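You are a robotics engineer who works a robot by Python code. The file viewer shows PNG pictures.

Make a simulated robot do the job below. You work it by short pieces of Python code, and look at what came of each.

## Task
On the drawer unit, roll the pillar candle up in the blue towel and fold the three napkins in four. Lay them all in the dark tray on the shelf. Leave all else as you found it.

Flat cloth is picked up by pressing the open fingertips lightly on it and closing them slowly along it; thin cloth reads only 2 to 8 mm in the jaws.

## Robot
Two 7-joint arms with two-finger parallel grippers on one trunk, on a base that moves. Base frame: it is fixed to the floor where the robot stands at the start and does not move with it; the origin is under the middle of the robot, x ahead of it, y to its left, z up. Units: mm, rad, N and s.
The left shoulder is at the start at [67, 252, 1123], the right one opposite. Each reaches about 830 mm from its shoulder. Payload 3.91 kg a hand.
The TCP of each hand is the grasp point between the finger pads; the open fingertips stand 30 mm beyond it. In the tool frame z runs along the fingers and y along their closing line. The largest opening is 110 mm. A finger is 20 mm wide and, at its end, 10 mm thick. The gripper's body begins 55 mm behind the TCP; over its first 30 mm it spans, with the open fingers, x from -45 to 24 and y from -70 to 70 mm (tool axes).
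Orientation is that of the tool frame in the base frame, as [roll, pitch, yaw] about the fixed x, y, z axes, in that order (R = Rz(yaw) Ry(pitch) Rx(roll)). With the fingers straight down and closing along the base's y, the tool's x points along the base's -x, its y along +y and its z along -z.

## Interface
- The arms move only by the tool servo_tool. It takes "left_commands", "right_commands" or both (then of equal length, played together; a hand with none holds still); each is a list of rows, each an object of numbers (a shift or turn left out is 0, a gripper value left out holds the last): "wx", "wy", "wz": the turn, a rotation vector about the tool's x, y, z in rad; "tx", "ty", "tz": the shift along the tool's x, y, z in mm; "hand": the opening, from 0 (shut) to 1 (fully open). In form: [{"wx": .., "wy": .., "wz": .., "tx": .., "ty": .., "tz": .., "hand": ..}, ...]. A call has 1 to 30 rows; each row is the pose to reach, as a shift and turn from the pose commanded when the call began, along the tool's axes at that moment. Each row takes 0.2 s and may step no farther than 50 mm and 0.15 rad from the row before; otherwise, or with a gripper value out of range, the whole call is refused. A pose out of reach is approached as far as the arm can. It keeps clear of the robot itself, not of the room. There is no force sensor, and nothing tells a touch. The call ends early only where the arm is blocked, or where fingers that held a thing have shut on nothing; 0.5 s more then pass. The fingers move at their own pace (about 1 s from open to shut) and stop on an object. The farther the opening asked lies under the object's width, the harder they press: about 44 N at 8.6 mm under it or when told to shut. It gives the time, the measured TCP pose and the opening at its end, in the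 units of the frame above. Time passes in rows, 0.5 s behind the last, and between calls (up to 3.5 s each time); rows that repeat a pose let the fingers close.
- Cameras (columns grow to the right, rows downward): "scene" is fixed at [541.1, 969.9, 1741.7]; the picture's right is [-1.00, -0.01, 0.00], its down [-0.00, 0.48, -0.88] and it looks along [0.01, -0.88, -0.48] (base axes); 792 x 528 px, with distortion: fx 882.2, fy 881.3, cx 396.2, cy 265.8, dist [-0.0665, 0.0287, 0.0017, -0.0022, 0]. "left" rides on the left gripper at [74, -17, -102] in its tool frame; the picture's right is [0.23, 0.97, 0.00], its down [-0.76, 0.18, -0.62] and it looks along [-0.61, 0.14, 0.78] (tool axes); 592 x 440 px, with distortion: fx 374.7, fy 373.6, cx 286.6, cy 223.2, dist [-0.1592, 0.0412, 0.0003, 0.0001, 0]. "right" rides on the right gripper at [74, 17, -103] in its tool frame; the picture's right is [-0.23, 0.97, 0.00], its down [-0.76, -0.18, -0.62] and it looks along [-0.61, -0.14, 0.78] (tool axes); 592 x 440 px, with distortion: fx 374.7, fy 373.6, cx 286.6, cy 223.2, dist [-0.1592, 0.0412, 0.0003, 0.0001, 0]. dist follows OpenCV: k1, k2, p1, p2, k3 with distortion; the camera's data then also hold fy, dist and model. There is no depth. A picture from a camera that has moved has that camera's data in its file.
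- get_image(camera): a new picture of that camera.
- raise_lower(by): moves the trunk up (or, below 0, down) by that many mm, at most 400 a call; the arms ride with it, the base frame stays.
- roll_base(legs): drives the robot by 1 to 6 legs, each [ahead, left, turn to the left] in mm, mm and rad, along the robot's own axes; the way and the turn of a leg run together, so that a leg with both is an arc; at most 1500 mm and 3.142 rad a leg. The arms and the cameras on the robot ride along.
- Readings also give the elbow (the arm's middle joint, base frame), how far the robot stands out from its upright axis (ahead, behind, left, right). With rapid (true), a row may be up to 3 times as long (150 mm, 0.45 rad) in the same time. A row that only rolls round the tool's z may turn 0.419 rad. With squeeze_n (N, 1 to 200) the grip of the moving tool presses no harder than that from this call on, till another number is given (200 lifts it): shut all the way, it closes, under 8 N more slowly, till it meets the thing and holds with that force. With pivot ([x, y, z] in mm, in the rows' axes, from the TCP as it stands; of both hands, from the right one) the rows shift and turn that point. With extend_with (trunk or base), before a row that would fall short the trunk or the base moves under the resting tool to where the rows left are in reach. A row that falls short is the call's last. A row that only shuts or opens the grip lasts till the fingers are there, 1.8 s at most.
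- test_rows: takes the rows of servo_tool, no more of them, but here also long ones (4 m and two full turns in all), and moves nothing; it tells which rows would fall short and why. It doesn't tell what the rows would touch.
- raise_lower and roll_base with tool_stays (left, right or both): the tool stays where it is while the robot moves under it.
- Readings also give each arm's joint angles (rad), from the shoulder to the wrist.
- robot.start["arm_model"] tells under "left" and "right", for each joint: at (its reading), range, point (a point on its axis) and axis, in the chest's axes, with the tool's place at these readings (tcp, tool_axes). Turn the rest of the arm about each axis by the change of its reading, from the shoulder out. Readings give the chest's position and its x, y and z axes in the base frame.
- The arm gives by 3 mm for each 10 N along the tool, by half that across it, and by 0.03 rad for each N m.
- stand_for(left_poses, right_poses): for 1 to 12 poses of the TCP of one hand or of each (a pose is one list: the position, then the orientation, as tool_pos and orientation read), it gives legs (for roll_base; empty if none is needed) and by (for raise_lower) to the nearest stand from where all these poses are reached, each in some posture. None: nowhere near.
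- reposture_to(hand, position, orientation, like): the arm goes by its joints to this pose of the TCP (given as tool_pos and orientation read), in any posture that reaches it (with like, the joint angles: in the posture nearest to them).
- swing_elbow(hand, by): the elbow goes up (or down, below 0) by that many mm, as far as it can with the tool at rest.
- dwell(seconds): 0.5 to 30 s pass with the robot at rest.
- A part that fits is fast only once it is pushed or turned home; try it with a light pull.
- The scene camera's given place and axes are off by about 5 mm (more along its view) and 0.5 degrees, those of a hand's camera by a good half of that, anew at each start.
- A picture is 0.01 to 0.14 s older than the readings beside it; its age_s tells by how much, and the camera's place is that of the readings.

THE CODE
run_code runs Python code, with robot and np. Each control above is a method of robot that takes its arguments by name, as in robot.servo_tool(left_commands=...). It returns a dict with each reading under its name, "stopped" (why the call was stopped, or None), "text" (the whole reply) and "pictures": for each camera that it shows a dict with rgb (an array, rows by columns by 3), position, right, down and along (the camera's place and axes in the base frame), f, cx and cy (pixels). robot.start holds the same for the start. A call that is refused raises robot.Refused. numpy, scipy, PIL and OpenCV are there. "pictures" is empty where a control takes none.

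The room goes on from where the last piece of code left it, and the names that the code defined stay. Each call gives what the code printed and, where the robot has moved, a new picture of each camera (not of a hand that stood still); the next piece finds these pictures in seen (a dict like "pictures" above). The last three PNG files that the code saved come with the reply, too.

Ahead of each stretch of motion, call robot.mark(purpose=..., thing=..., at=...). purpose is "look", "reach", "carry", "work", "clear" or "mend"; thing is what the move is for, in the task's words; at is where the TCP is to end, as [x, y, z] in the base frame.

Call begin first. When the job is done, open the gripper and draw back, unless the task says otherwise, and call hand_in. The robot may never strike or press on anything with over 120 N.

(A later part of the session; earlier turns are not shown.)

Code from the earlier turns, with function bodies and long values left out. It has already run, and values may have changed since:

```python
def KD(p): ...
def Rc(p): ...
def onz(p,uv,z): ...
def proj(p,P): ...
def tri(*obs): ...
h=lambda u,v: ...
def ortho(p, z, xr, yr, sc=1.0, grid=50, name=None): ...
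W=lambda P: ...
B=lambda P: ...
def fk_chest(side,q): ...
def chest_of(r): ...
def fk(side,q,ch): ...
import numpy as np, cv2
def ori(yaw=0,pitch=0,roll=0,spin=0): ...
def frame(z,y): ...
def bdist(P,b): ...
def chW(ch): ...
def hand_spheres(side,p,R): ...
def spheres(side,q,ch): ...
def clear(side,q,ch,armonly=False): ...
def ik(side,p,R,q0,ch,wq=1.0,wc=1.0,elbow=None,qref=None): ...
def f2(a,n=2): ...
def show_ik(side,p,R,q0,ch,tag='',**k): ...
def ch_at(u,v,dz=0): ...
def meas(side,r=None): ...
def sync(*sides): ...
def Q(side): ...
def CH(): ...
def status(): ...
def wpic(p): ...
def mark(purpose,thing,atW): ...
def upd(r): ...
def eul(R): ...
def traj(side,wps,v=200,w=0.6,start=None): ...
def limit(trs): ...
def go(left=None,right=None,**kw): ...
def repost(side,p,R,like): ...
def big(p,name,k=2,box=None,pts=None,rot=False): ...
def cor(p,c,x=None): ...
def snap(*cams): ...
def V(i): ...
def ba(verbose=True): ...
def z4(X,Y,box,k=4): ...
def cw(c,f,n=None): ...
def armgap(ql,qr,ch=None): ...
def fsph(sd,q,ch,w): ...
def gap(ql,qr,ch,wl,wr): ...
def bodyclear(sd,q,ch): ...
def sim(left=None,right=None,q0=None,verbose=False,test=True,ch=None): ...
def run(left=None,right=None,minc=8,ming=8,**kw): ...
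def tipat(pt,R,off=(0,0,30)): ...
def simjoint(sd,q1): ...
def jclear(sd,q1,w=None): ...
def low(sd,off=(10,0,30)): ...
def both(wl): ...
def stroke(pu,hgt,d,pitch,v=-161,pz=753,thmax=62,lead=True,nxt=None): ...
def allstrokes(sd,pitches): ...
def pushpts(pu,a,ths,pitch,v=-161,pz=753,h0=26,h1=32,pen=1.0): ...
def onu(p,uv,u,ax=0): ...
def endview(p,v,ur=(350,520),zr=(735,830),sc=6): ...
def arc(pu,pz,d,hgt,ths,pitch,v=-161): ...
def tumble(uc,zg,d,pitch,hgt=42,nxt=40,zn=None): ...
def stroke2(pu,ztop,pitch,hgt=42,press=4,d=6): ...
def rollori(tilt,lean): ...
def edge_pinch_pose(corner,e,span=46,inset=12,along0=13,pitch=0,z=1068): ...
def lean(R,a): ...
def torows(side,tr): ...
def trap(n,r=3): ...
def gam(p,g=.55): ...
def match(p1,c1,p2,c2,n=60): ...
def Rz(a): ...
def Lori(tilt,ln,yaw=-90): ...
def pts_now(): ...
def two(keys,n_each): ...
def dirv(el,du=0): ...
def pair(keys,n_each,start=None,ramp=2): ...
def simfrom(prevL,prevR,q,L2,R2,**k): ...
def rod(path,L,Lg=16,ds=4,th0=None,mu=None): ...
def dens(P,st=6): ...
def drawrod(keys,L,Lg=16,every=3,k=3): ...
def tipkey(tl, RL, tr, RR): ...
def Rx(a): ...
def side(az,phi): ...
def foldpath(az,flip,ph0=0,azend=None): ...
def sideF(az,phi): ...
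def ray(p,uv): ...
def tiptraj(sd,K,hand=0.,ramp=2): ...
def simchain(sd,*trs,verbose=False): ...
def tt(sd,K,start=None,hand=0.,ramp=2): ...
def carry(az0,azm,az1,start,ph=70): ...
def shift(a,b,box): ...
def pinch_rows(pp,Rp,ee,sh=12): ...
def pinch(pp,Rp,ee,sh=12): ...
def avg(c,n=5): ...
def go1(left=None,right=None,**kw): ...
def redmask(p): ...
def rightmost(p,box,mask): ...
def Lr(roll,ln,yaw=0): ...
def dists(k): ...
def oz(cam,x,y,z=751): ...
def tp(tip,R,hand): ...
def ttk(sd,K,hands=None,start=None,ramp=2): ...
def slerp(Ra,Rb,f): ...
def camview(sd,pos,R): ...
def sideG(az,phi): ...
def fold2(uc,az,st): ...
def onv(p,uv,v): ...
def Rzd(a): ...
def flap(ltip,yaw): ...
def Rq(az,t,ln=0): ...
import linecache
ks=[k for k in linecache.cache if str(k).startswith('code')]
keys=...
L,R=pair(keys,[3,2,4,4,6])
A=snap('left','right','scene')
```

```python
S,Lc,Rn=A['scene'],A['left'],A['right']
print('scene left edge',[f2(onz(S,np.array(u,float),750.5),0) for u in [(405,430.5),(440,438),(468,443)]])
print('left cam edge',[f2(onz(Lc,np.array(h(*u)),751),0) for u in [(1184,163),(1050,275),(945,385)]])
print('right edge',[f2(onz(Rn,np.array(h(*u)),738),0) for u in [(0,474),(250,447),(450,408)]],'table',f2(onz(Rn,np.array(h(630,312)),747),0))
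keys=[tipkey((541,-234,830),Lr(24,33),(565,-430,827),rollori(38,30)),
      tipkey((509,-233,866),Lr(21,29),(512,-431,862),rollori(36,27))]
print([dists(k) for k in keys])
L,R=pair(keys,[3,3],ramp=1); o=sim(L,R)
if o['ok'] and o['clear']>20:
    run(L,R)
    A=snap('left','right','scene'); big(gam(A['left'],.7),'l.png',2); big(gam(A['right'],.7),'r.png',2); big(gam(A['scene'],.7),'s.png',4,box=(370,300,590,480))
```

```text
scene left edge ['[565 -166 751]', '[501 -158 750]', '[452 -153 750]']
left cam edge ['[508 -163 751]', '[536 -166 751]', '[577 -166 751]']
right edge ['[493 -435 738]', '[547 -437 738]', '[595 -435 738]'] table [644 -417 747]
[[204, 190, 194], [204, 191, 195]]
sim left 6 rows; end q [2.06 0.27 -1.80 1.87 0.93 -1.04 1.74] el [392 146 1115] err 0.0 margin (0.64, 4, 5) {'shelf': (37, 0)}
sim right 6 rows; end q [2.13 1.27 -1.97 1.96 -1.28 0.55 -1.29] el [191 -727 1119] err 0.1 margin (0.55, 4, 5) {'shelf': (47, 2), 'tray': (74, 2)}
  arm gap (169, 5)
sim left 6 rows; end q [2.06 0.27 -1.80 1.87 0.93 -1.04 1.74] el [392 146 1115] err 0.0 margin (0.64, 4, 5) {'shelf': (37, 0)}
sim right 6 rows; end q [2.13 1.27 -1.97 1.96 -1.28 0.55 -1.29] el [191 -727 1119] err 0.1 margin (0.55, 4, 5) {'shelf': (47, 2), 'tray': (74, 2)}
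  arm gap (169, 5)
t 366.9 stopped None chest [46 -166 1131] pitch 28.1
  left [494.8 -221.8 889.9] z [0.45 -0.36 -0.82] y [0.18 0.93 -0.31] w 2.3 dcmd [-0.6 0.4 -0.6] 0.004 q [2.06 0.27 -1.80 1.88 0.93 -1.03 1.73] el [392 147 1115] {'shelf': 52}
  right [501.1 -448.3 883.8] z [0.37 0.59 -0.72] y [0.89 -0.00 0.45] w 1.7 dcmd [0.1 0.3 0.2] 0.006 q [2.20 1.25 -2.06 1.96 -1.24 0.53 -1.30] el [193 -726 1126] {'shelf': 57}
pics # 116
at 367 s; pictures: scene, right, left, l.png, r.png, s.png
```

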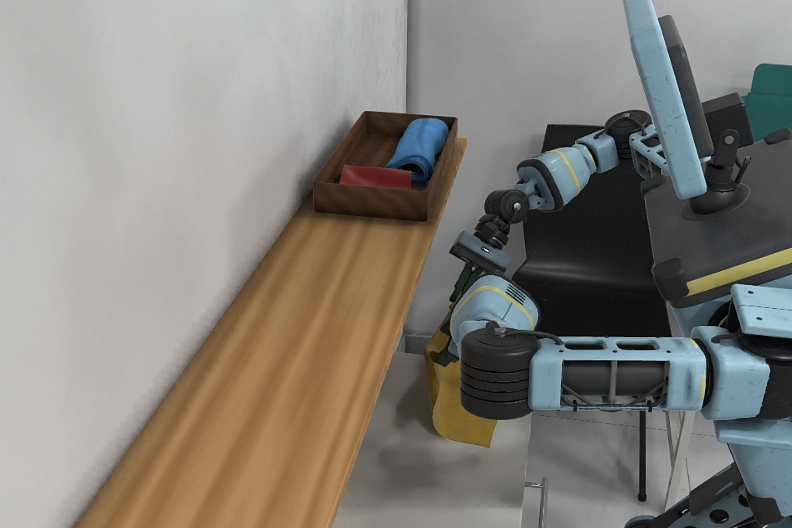

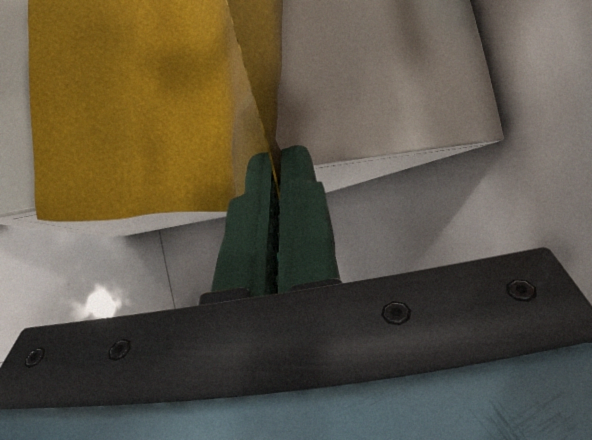

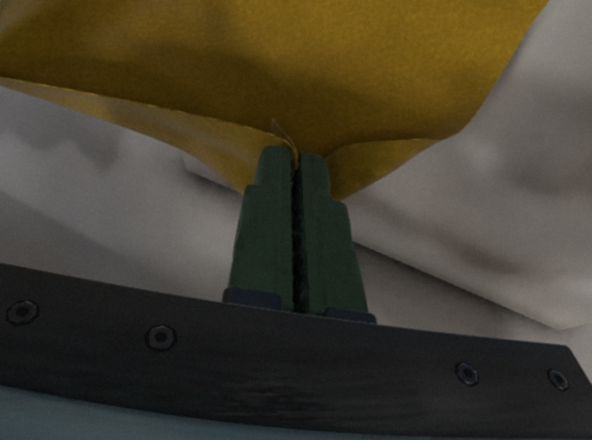

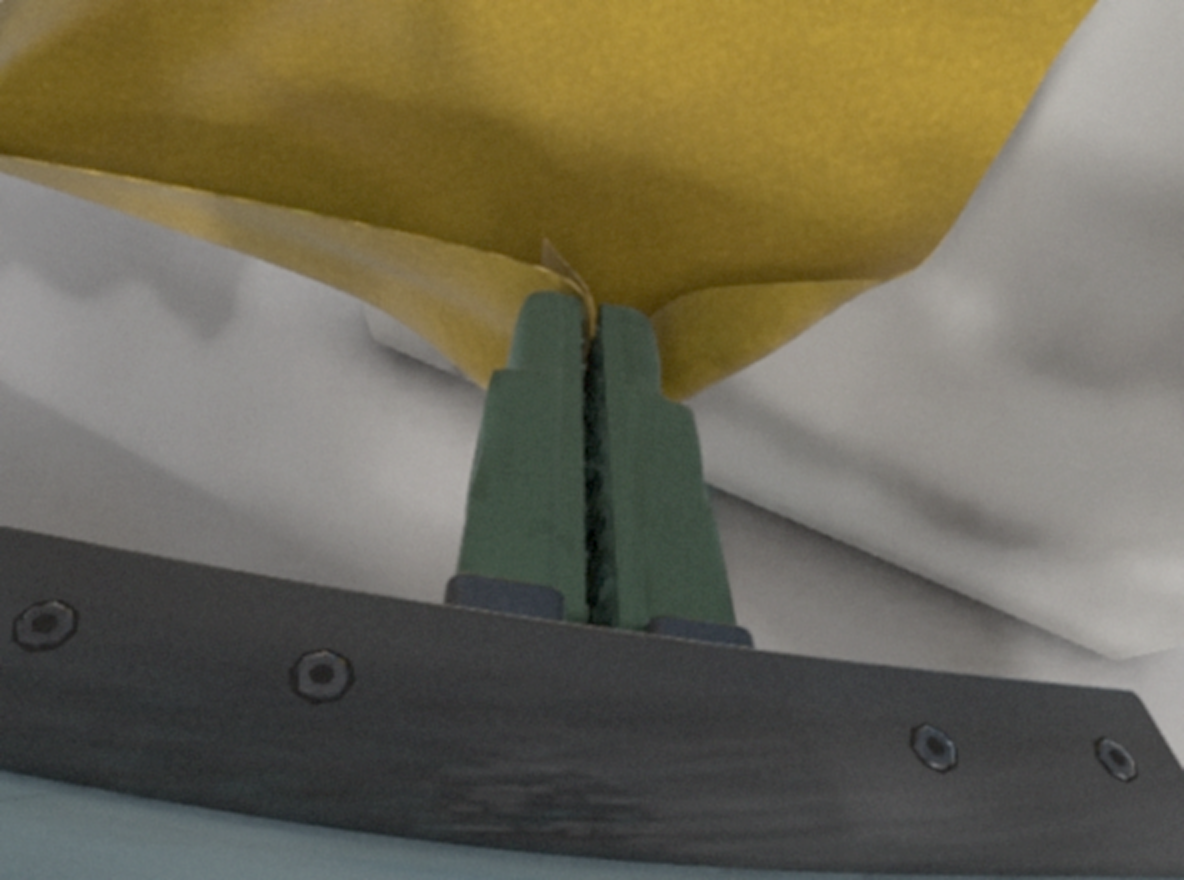

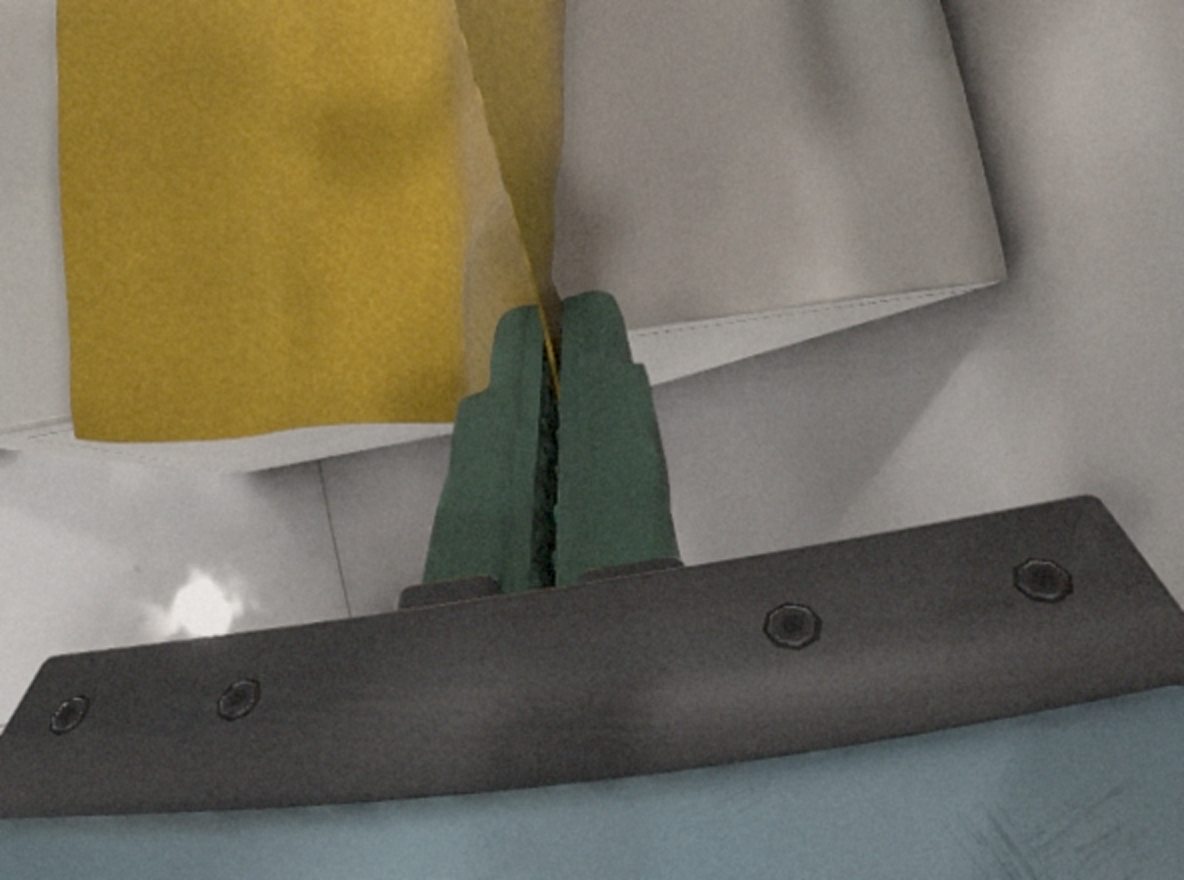

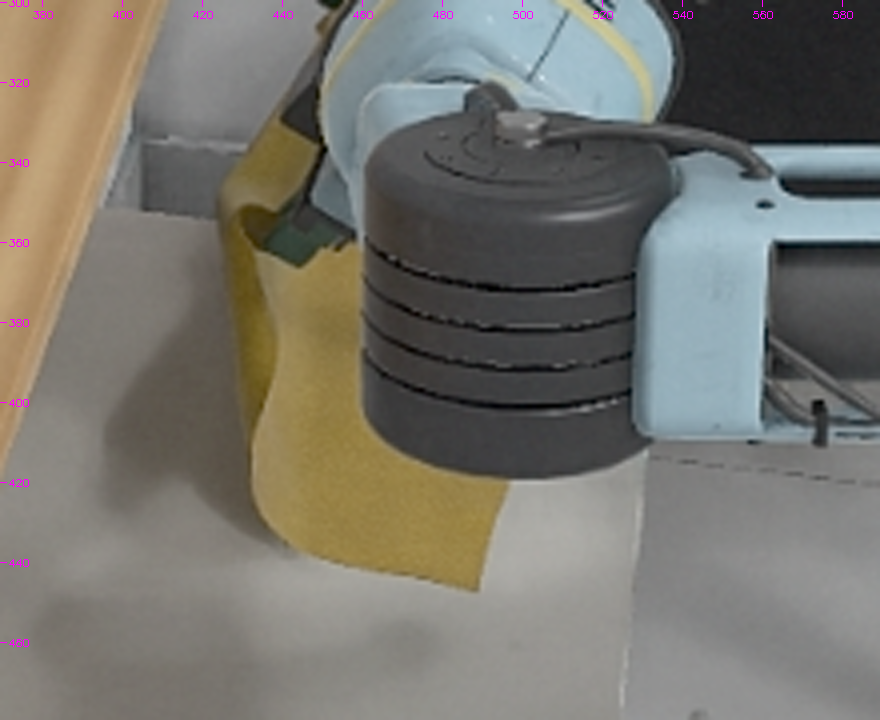

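```python
S,Lc,Rn=A['scene'],A['left'],A['right']
print('scene left edge',[f2(onz(S,np.array(u,float),750.5),0) for u in [(489.3,447.3),(492,432),(496.5,420),(465,442.5),(447,438.5)]])
print('left cam edge',[f2(onz(Lc,np.array(h(*u)),751),0) for u in [(1098,0),(1040,85),(985,170)]])
print('right hem',[f2(onz(Rn,np.array(h(*u)),748),0) for u in [(57,0),(62,220),(71,415)]],'corner',f2(onz(Rn,np.array(h(75,438)),735),0),'edge',[f2(onz(Rn,np.array(h(*u)),738),0) for u in [(200,441),(440,422)]],'table',f2(onz(Rn,np.array(h(40,423)),747),0),f2(onz(Rn,np.array(h(640,322)),747),0))
print(Rn['position'],Lc['position'])
```

```text
scene left edge ['[414 -149 750]', '[413 -191 750]', '[409 -226 750]', '[457 -154 750]', '[489 -159 750]']
left cam edge ['[473 -160 751]', '[497 -160 751]', '[527 -160 751]']
right hem ['[400 -277 748]', '[393 -353 748]', '[387 -416 748]'] corner [383 -422 735] edge ['[423 -431 738]', '[504 -439 738]'] table [377 -416 747] [584 -416 747]
[ 462.1 -449.  1004.5] [ 385.5 -204.3  937.6]
at 367 s; pictures: none, as the robot has not moved
```

```python
a_=np.array([np.cos(np.radians(5)),-np.sin(np.radians(5)),0]); b_=np.array([-a_[1],a_[0],0]); O_=np.array([386,-423,750.])
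def Y(x,y,hh): return O_+a_*x+b_*y+[0,0,hh]
Z=Rzd(-5)
keys=[tipkey(Y(82,206,98),Rzd(-2)@Lr(17,23),Y(94,7,99),Rzd(-2)@rollori(34,26)),
      tipkey(Y(50,211,57),Z@Lr(12,14),Y(56,12,58),Z@rollori(32,25))]
print([dists(k) for k in keys],Y(50,211,57),Y(56,12,58))
L,R=pair(keys,[3,4],ramp=1); o=sim(L,R)
if o['ok'] and o['clear']>20:
    run(L,R)
    A=snap('left','right','scene'); big(gam(A['left'],.7),'l.png',2); big(gam(A['right'],.7),'r.png',2); big(gam(A['scene'],.7),'s.png',4,box=(370,300,590,480))
```

```text
[[205, 193, 196], [204, 192, 195]] [ 454.2 -217.2  807. ] [ 442.8 -415.9  808. ]
sim left 7 rows; end q [2.02 0.22 -1.84 1.83 1.19 -1.10 1.61] el [394 130 1099] err 0.0 margin (0.62, 2, 6) {'shelf': (53, 0)}
sim right 7 rows; end q [2.12 1.32 -2.15 2.21 -1.99 0.46 -0.58] el [171 -735 1111] err 0.1 margin (0.3, 4, 6) {'shelf': (60, 0)}
  arm gap (145, 6)
sim left 7 rows; end q [2.02 0.22 -1.84 1.83 1.19 -1.10 1.61] el [394 130 1099] err 0.0 margin (0.62, 2, 6) {'shelf': (53, 0)}
sim right 7 rows; end q [2.12 1.32 -2.15 2.21 -1.99 0.46 -0.58] el [171 -735 1111] err 0.1 margin (0.3, 4, 6) {'shelf': (60, 0)}
  arm gap (145, 6)
t 369.2 stopped None chest [46 -166 1131] pitch 28.1
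  left [448.1 -210.4 835.1] z [0.21 -0.23 -0.95] y [0.13 0.97 -0.20] w 2.3 dcmd [0.5 -0.0 -0.4] 0.004 q [2.02 0.22 -1.85 1.82 1.20 -1.09 1.61] el [394 130 1099] {'shelf': 54}
  right [431.1 -430.2 830.8] z [0.40 0.50 -0.77] y [0.90 -0.08 0.42] w 1.7 dcmd [0.4 0.6 -0.3] 0.003 q [2.13 1.32 -2.16 2.21 -1.98 0.46 -0.59] el [173 -734 1112] {}
pics # 117
at 369 s; pictures: scene, right, left, l.png, r.png, s.png
```

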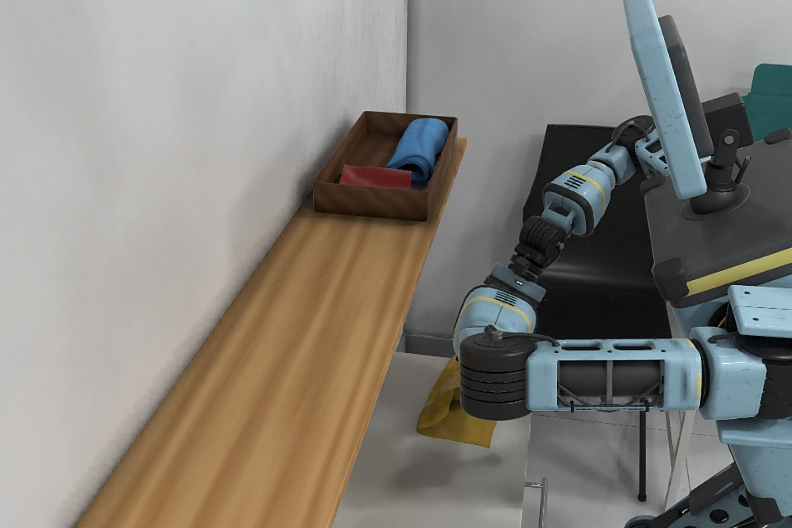

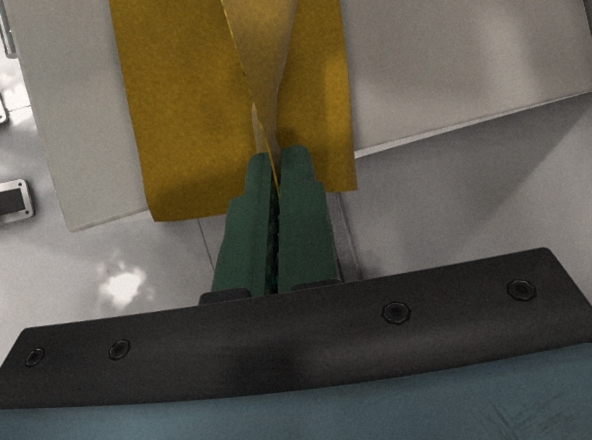

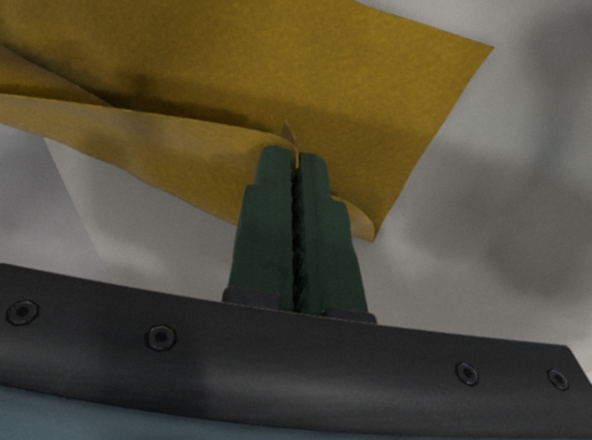

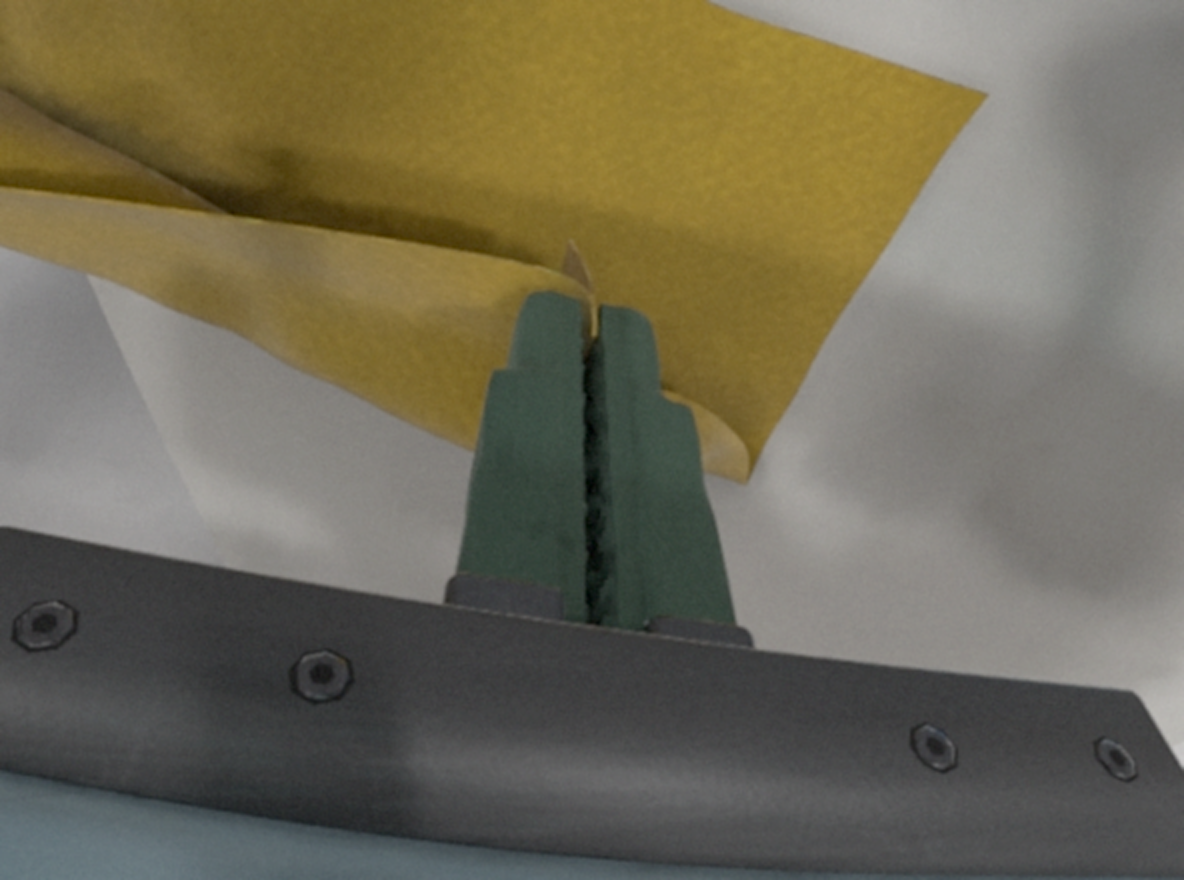

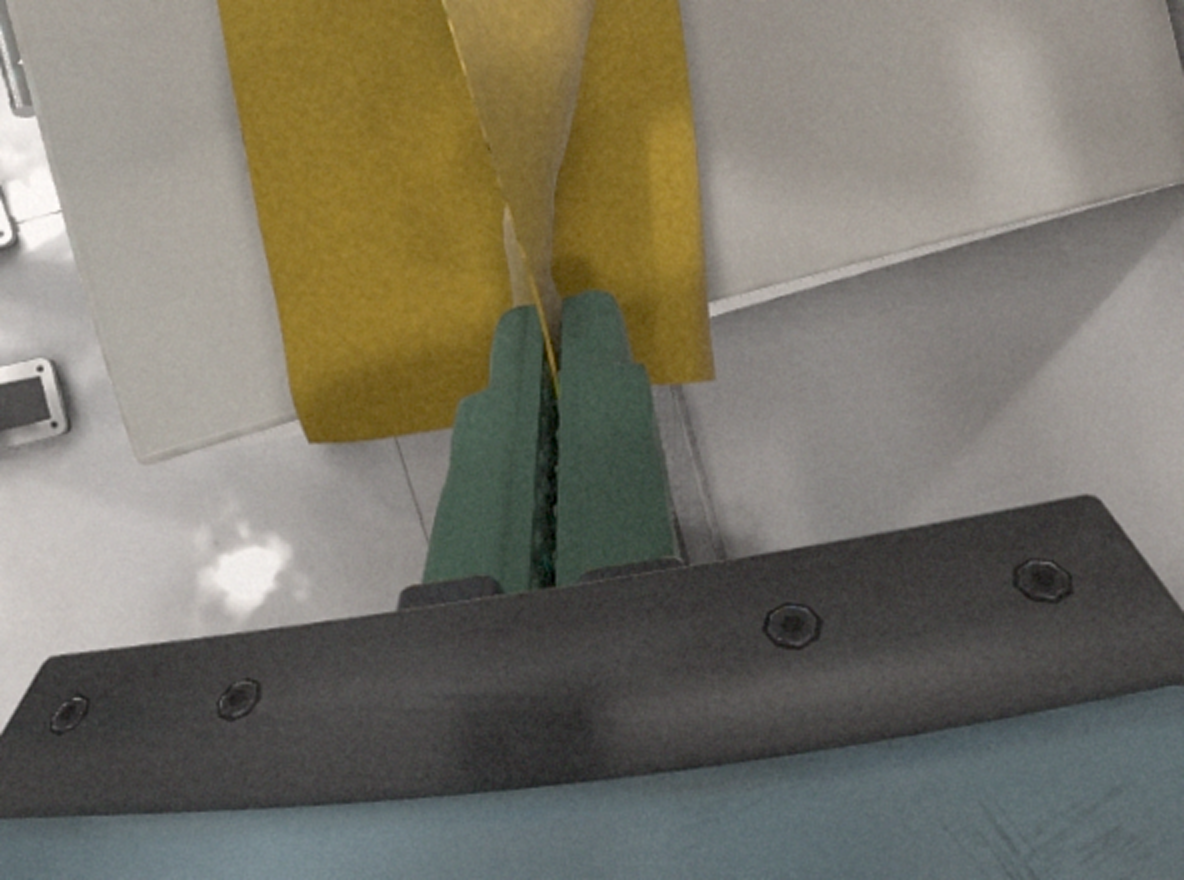

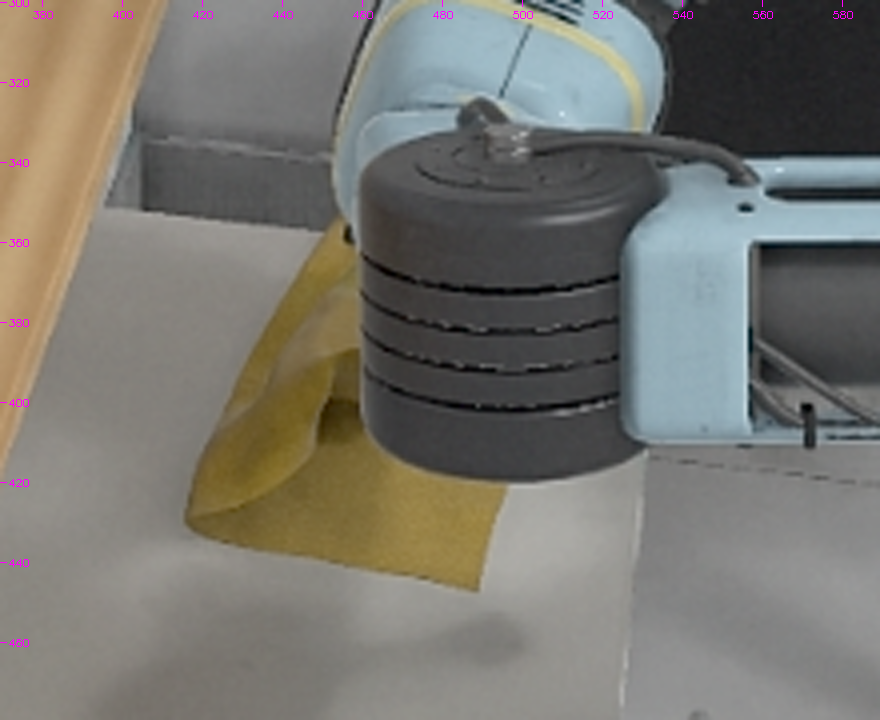

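```python
def xy(p): q=np.array(p)-O_; return np.round([q@a_,q@b_])
for n,(c,x,y,z) in dict(Lcorner=('left',988,95,751),Lhem=('left',712,3,751),Ledge=('left',850,300,751),Lfoldc=('left',747,484,756),Lfold=('left',470,450,756),Lfold2=('left',240,335,756),Lfold3=('left',90,275,756),
   Rcor=('right',308,443,746),Rhem=('right',262,230,748),Rhem2=('right',218,0,748),Rfoldc=('right',714,380,750),Rfold=('right',708,310,752),Rfold2=('right',680,0,754),T=('right',295,415,747),T2=('right',712,306,747),
   Scor=('scene',2*489.3,2*447.3,751),Sfold=('scene',2*416,2*430,756),Sf2=('scene',2*450,2*358,756)).items():
    p=oz(c,x,y,z); print(n,p,xy(p))
```

```text
Lcorner [ 410.6 -151.1  751. ] [  1. 273.]
Lhem [ 406.  -209.4  751. ] [  1. 215.]
Ledge [ 468.4 -159.9  751. ] [ 59. 269.]
Lfoldc [ 543.8 -165.8  756. ] [135. 270.]
Lfold [ 565.  -260.3  756. ] [164. 178.]
Lfold2 [ 535.5 -344.8  756. ] [142.  91.]
Lfold3 [ 523.9 -404.9  756. ] [136.  30.]
Rcor [ 386.6 -423.2  746. ] [ 1. -0.]
Rhem [ 391.3 -366.4  748. ] [ 0. 57.]
Rhem2 [ 396.  -302.7  748. ] [ -1. 121.]
Rfoldc [ 503.8 -439.6  750. ] [119.  -6.]
Rfold [ 506.8 -418.7  752. ] [120.  15.]
Rfold2 [ 525.5 -325.3  754. ] [130. 109.]
T [ 385.6 -415.1  747. ] [-1.  8.]
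T2 [ 511.3 -417.9  747. ] [124.  16.]
Scor [ 414.6 -148.9  751. ] [  5. 276.]
Sfold [ 545.4 -165.1  756. ] [136. 271.]
Sf2 [ 516.6 -398.3  756. ] [128.  36.]
at 369 s; pictures: none, as the robot has not moved
```

```python
keys=[tipkey(Y(76,209,92),Z@Lr(16,21),Y(90,11,96),Z@rollori(34,26)),
      tipkey(Y(108,207,118),Z@Lr(20,28),Y(128,10,120),Z@rollori(36,27)),
      tipkey(Y(112,206,113),Z@Lr(20,28),Y(142,10,102),Z@rollori(36,28)),
      tipkey(Y(85,208,94),Z@Lr(17,23),Y(113,12,76),Z@rollori(34,27)),
      tipkey(Y(52,210,58),Z@Lr(12,14),Y(78,13,45),Z@rollori(32,27))]
print([dists(k) for k in keys])
L,R=pair(keys,[3,3,2,3,4],ramp=1); o=sim(L,R)
if o['ok'] and o['clear']>20 and max(dists(k)[2] for k in keys)<=197:
    mark('mend','yellow napkin',R[-1][0]); run(L,R)
    A=snap('left','right','scene'); big(gam(A['left'],.7),'l.png',2); big(gam(A['right'],.7),'r.png',2); big(gam(A['scene'],.7),'s.png',4,box=(370,300,590,480))
```

```text
[[204, 191, 195], [205, 190, 195], [203, 190, 194], [202, 190, 194], [202, 190, 194]]
sim left 15 rows; end q [2.02 0.21 -1.84 1.82 1.20 -1.10 1.61] el [394 129 1100] err 0.0 margin (0.62, 2, 14) {'shelf': (42, 7)}
sim right 15 rows; end q [2.04 1.27 -2.10 2.14 -2.03 0.41 -0.57] el [187 -729 1104] err 0.1 margin (0.31, 4, 0) {'shelf': (51, 5), 'tray': (79, 5)}
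  arm gap (139, 14)
sim left 15 rows; end q [2.02 0.21 -1.84 1.82 1.20 -1.10 1.61] el [394 129 1100] err 0.0 margin (0.62, 2, 14) {'shelf': (42, 7)}
sim right 15 rows; end q [2.04 1.27 -2.10 2.14 -2.03 0.41 -0.57] el [187 -729 1104] err 0.1 margin (0.31, 4, 0) {'shelf': (51, 5), 'tray': (79, 5)}
  arm gap (139, 14)
t 372.7 stopped None chest [46 -167 1132] pitch 28.0
  left [449.2 -211.2 836.2] z [0.22 -0.23 -0.95] y [0.14 0.97 -0.20] w 2.3 dcmd [-0.4 0.3 -0.3] 0.005 q [2.02 0.21 -1.85 1.82 1.20 -1.09 1.60] el [394 128 1102] {'shelf': 54}
  right [452.3 -431.7 817.8] z [0.43 0.50 -0.75] y [0.89 -0.08 0.45] w 1.7 dcmd [0.3 0.0 0.1] 0.007 q [2.03 1.27 -2.09 2.13 -2.01 0.40 -0.59] el [188 -728 1105] {}
pics # 118
at 373 s; pictures: scene, right, l.png, r.png, s.png
```

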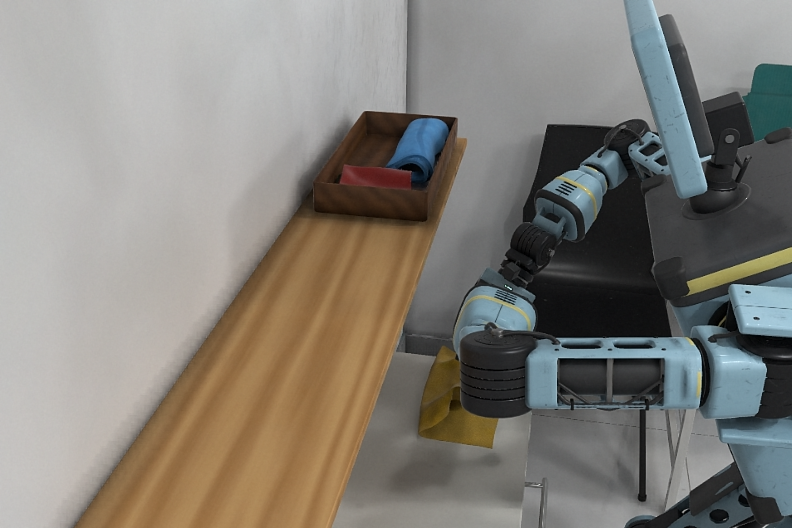

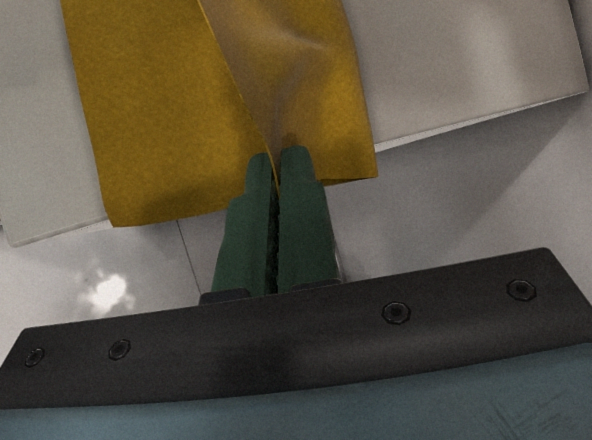

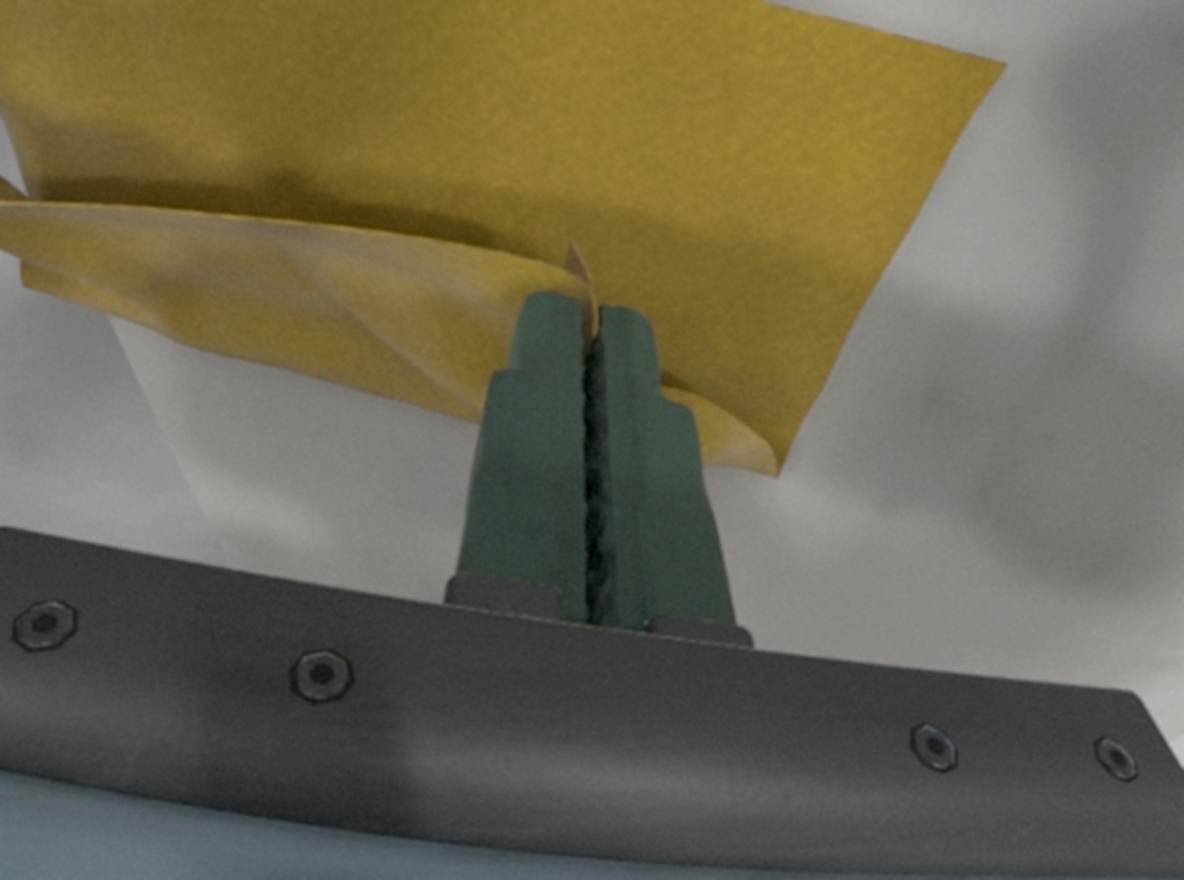

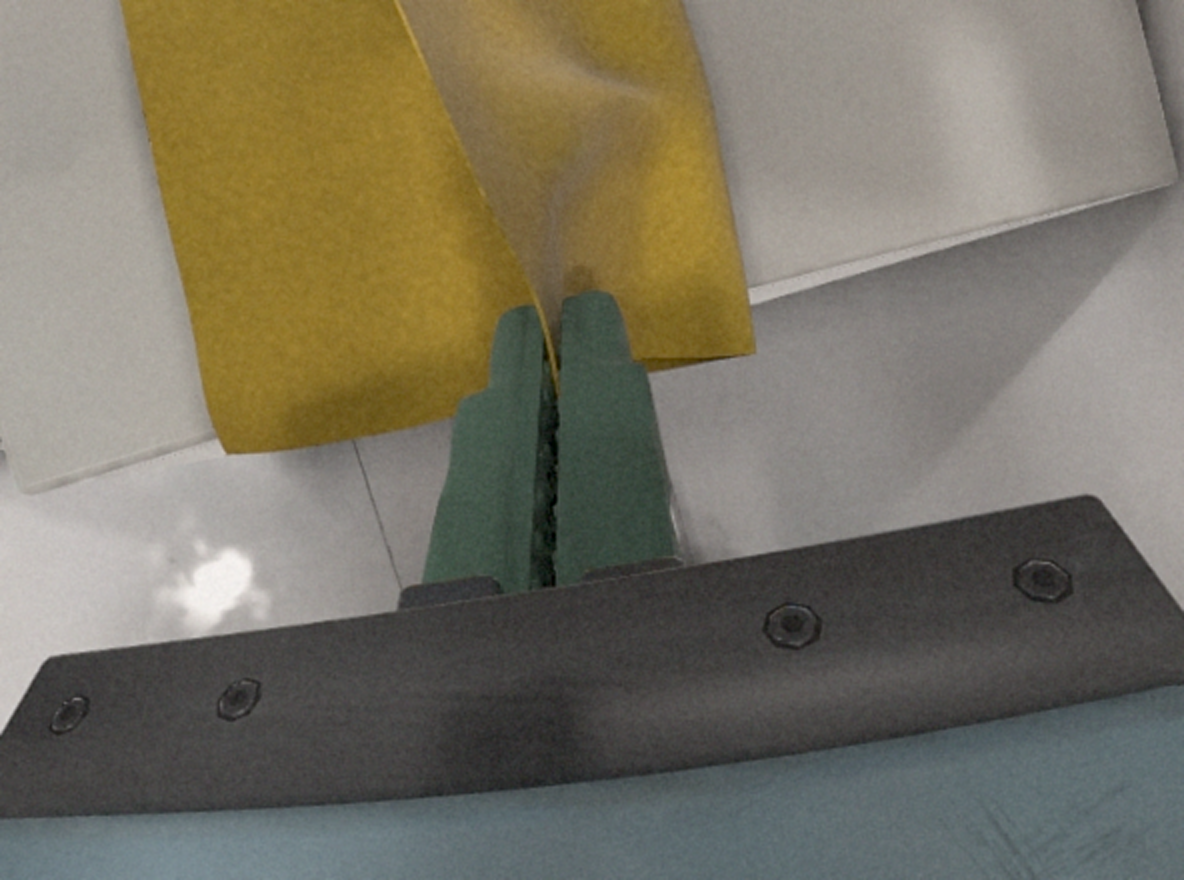

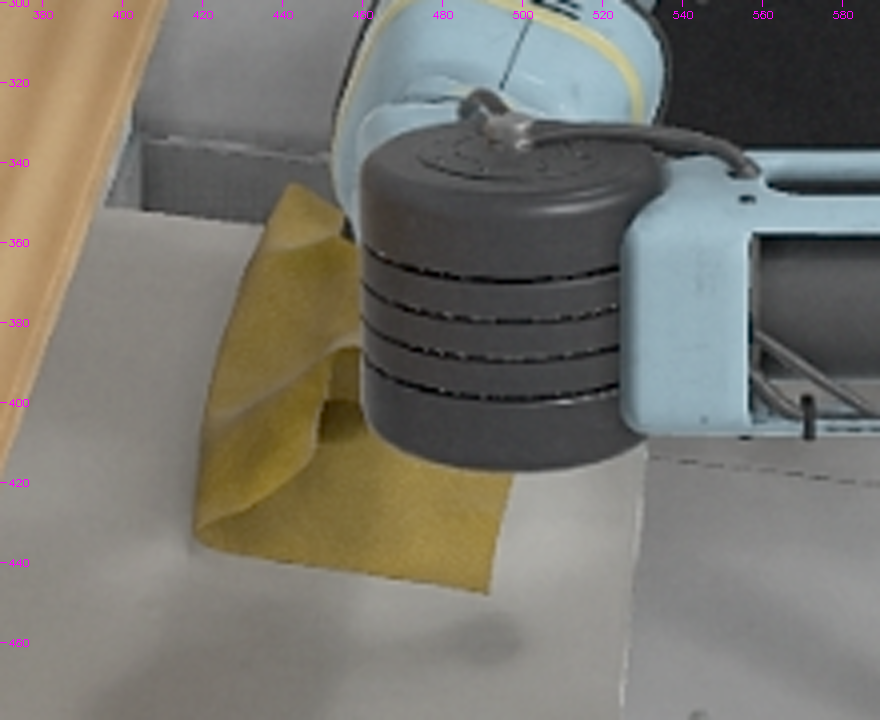

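```python
for n,(c,x,y,z) in dict(Lcorner=('left',1007,64,751),Lhem=('left',766,2,751),Ledge=('left',870,300,751),Lfoldc=('left',778,477,754),Lfold=('left',470,420,755),Lfold2=('left',185,345,755),Lfold3=('left',22,289,752),
   Rcor=('right',226,453,747),Rhem=('right',172,230,748),Rhem2=('right',122,0,748),Rfoldc=('right',755,353,750),Rfold=('right',748,290,752),Rfold2=('right',682,0,754),T=('right',212,434,747),T2=('right',752,291,747),
   Scor=('scene',2*491.8,2*448,751),Sfold=('scene',2*418,2*433,754),Sf2=('scene',2*442,2*345.5,755)).items():
    p=oz(c,x,y,z); print(n,p,xy(p))
```

```text
Lcorner [ 405.5 -150.3  751. ] [ -4. 273.]
Lhem [ 405.1 -199.3  751. ] [ -0. 225.]
Ledge [ 469.1 -155.4  751. ] [ 59. 274.]
Lfoldc [ 542.  -157.6  754. ] [132. 278.]
Lfold [ 552.3 -261.7  755. ] [152. 175.]
Lfold2 [ 551.6 -375.3  755. ] [161.  62.]
Lfold3 [ 546.6 -455.3  752. ] [163. -18.]
Rcor [ 392.  -420.2  747. ] [6. 3.]
Rhem [ 395.2 -365.7  748. ] [ 4. 58.]
Rhem2 [ 397.7 -307.2  748. ] [  2. 116.]
Rfoldc [ 537.7 -435.2  750. ] [152.   1.]
Rfold [ 539.5 -416.9  752. ] [152.  19.]
Rfold2 [ 543.5 -330.5  754. ] [149. 106.]
T [ 390.3 -414.9  747. ] [4. 8.]
T2 [ 544.2 -417.4  747. ] [157.  19.]
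Scor [ 410.2 -147.8  751. ] [  0. 276.]
Sfold [ 541.  -160.1  754. ] [131. 275.]
Sf2 [ 538.7 -441.   755. ] [154.  -5.]
at 373 s; pictures: none, as the robot has not moved
```

```python
a_=np.array([np.cos(np.radians(3)),-np.sin(np.radians(3)),0]); b_=np.array([-a_[1],a_[0],0]); O_=np.array([392,-421,750.]); Z=Rzd(-3)
keys=[tipkey(Y(35,209,42),Z@Lr(7,10),Y(50,12,28),Z@rollori(31,27)),
      tipkey(Y(17,210,26),Z@Lr(2,6),Y(27,12,12),Z@rollori(31,28))]
print([dists(k) for k in keys],Y(17,210,26),Y(27,12,12))
L,R=pair(keys,[3,3],ramp=1); o=sim(L,R)
if o['ok'] and o['clear']>20 and max(dists(k)[2] for k in keys)<=197:
    mark('work','yellow napkin',R[-1][0]); run(L,R)
    A=snap('left','right','scene'); big(gam(A['left'],.7),'l.png',2); big(gam(A['right'],.7),'r.png',2); big(gam(A['scene'],.7),'s.png',4,box=(370,300,590,480))
```

```text
[[200, 190, 193], [201, 191, 194]] [ 420.  -212.2  776. ] [ 419.6 -410.4  762. ]
sim left 6 rows; end q [1.99 0.10 -1.89 1.73 1.33 -1.24 1.65] el [396 90 1091] err 0.0 margin (0.5, 2, 5) {'shelf': (54, 0)}
sim right 6 rows; end q [1.84 1.31 -2.05 2.21 -2.39 0.39 -0.36] el [169 -733 1086] err 0.1 margin (0.3, 4, 5) {'unit': (64, 5)}
  arm gap (119, 5)
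sim left 6 rows; end q [1.99 0.10 -1.89 1.73 1.33 -1.24 1.65] el [396 90 1091] err 0.0 margin (0.5, 2, 5) {'shelf': (54, 0)}
sim right 6 rows; end q [1.84 1.31 -2.05 2.21 -2.39 0.39 -0.36] el [169 -733 1086] err 0.1 margin (0.3, 4, 5) {'unit': (64, 5)}
  arm gap (119, 5)
t 374.4 stopped None chest [46 -166 1132] pitch 28.0
  left [416.6 -211.1 805.0] z [0.10 -0.04 -0.99] y [0.06 1.00 -0.04] w 2.3 dcmd [-0.2 -0.1 -0.8] 0.005 q [1.98 0.10 -1.88 1.73 1.33 -1.24 1.64] el [396 91 1088] {}
  right [406.7 -424.6 784.9] z [0.43 0.49 -0.76] y [0.88 -0.05 0.47] w 1.7 dcmd [-0.0 0.7 0.2] 0.004 q [1.83 1.31 -2.03 2.21 -2.39 0.40 -0.36] el [169 -734 1085] {}
pics # 119
at 374 s; pictures: scene, right, left, l.png, r.png, s.png
```

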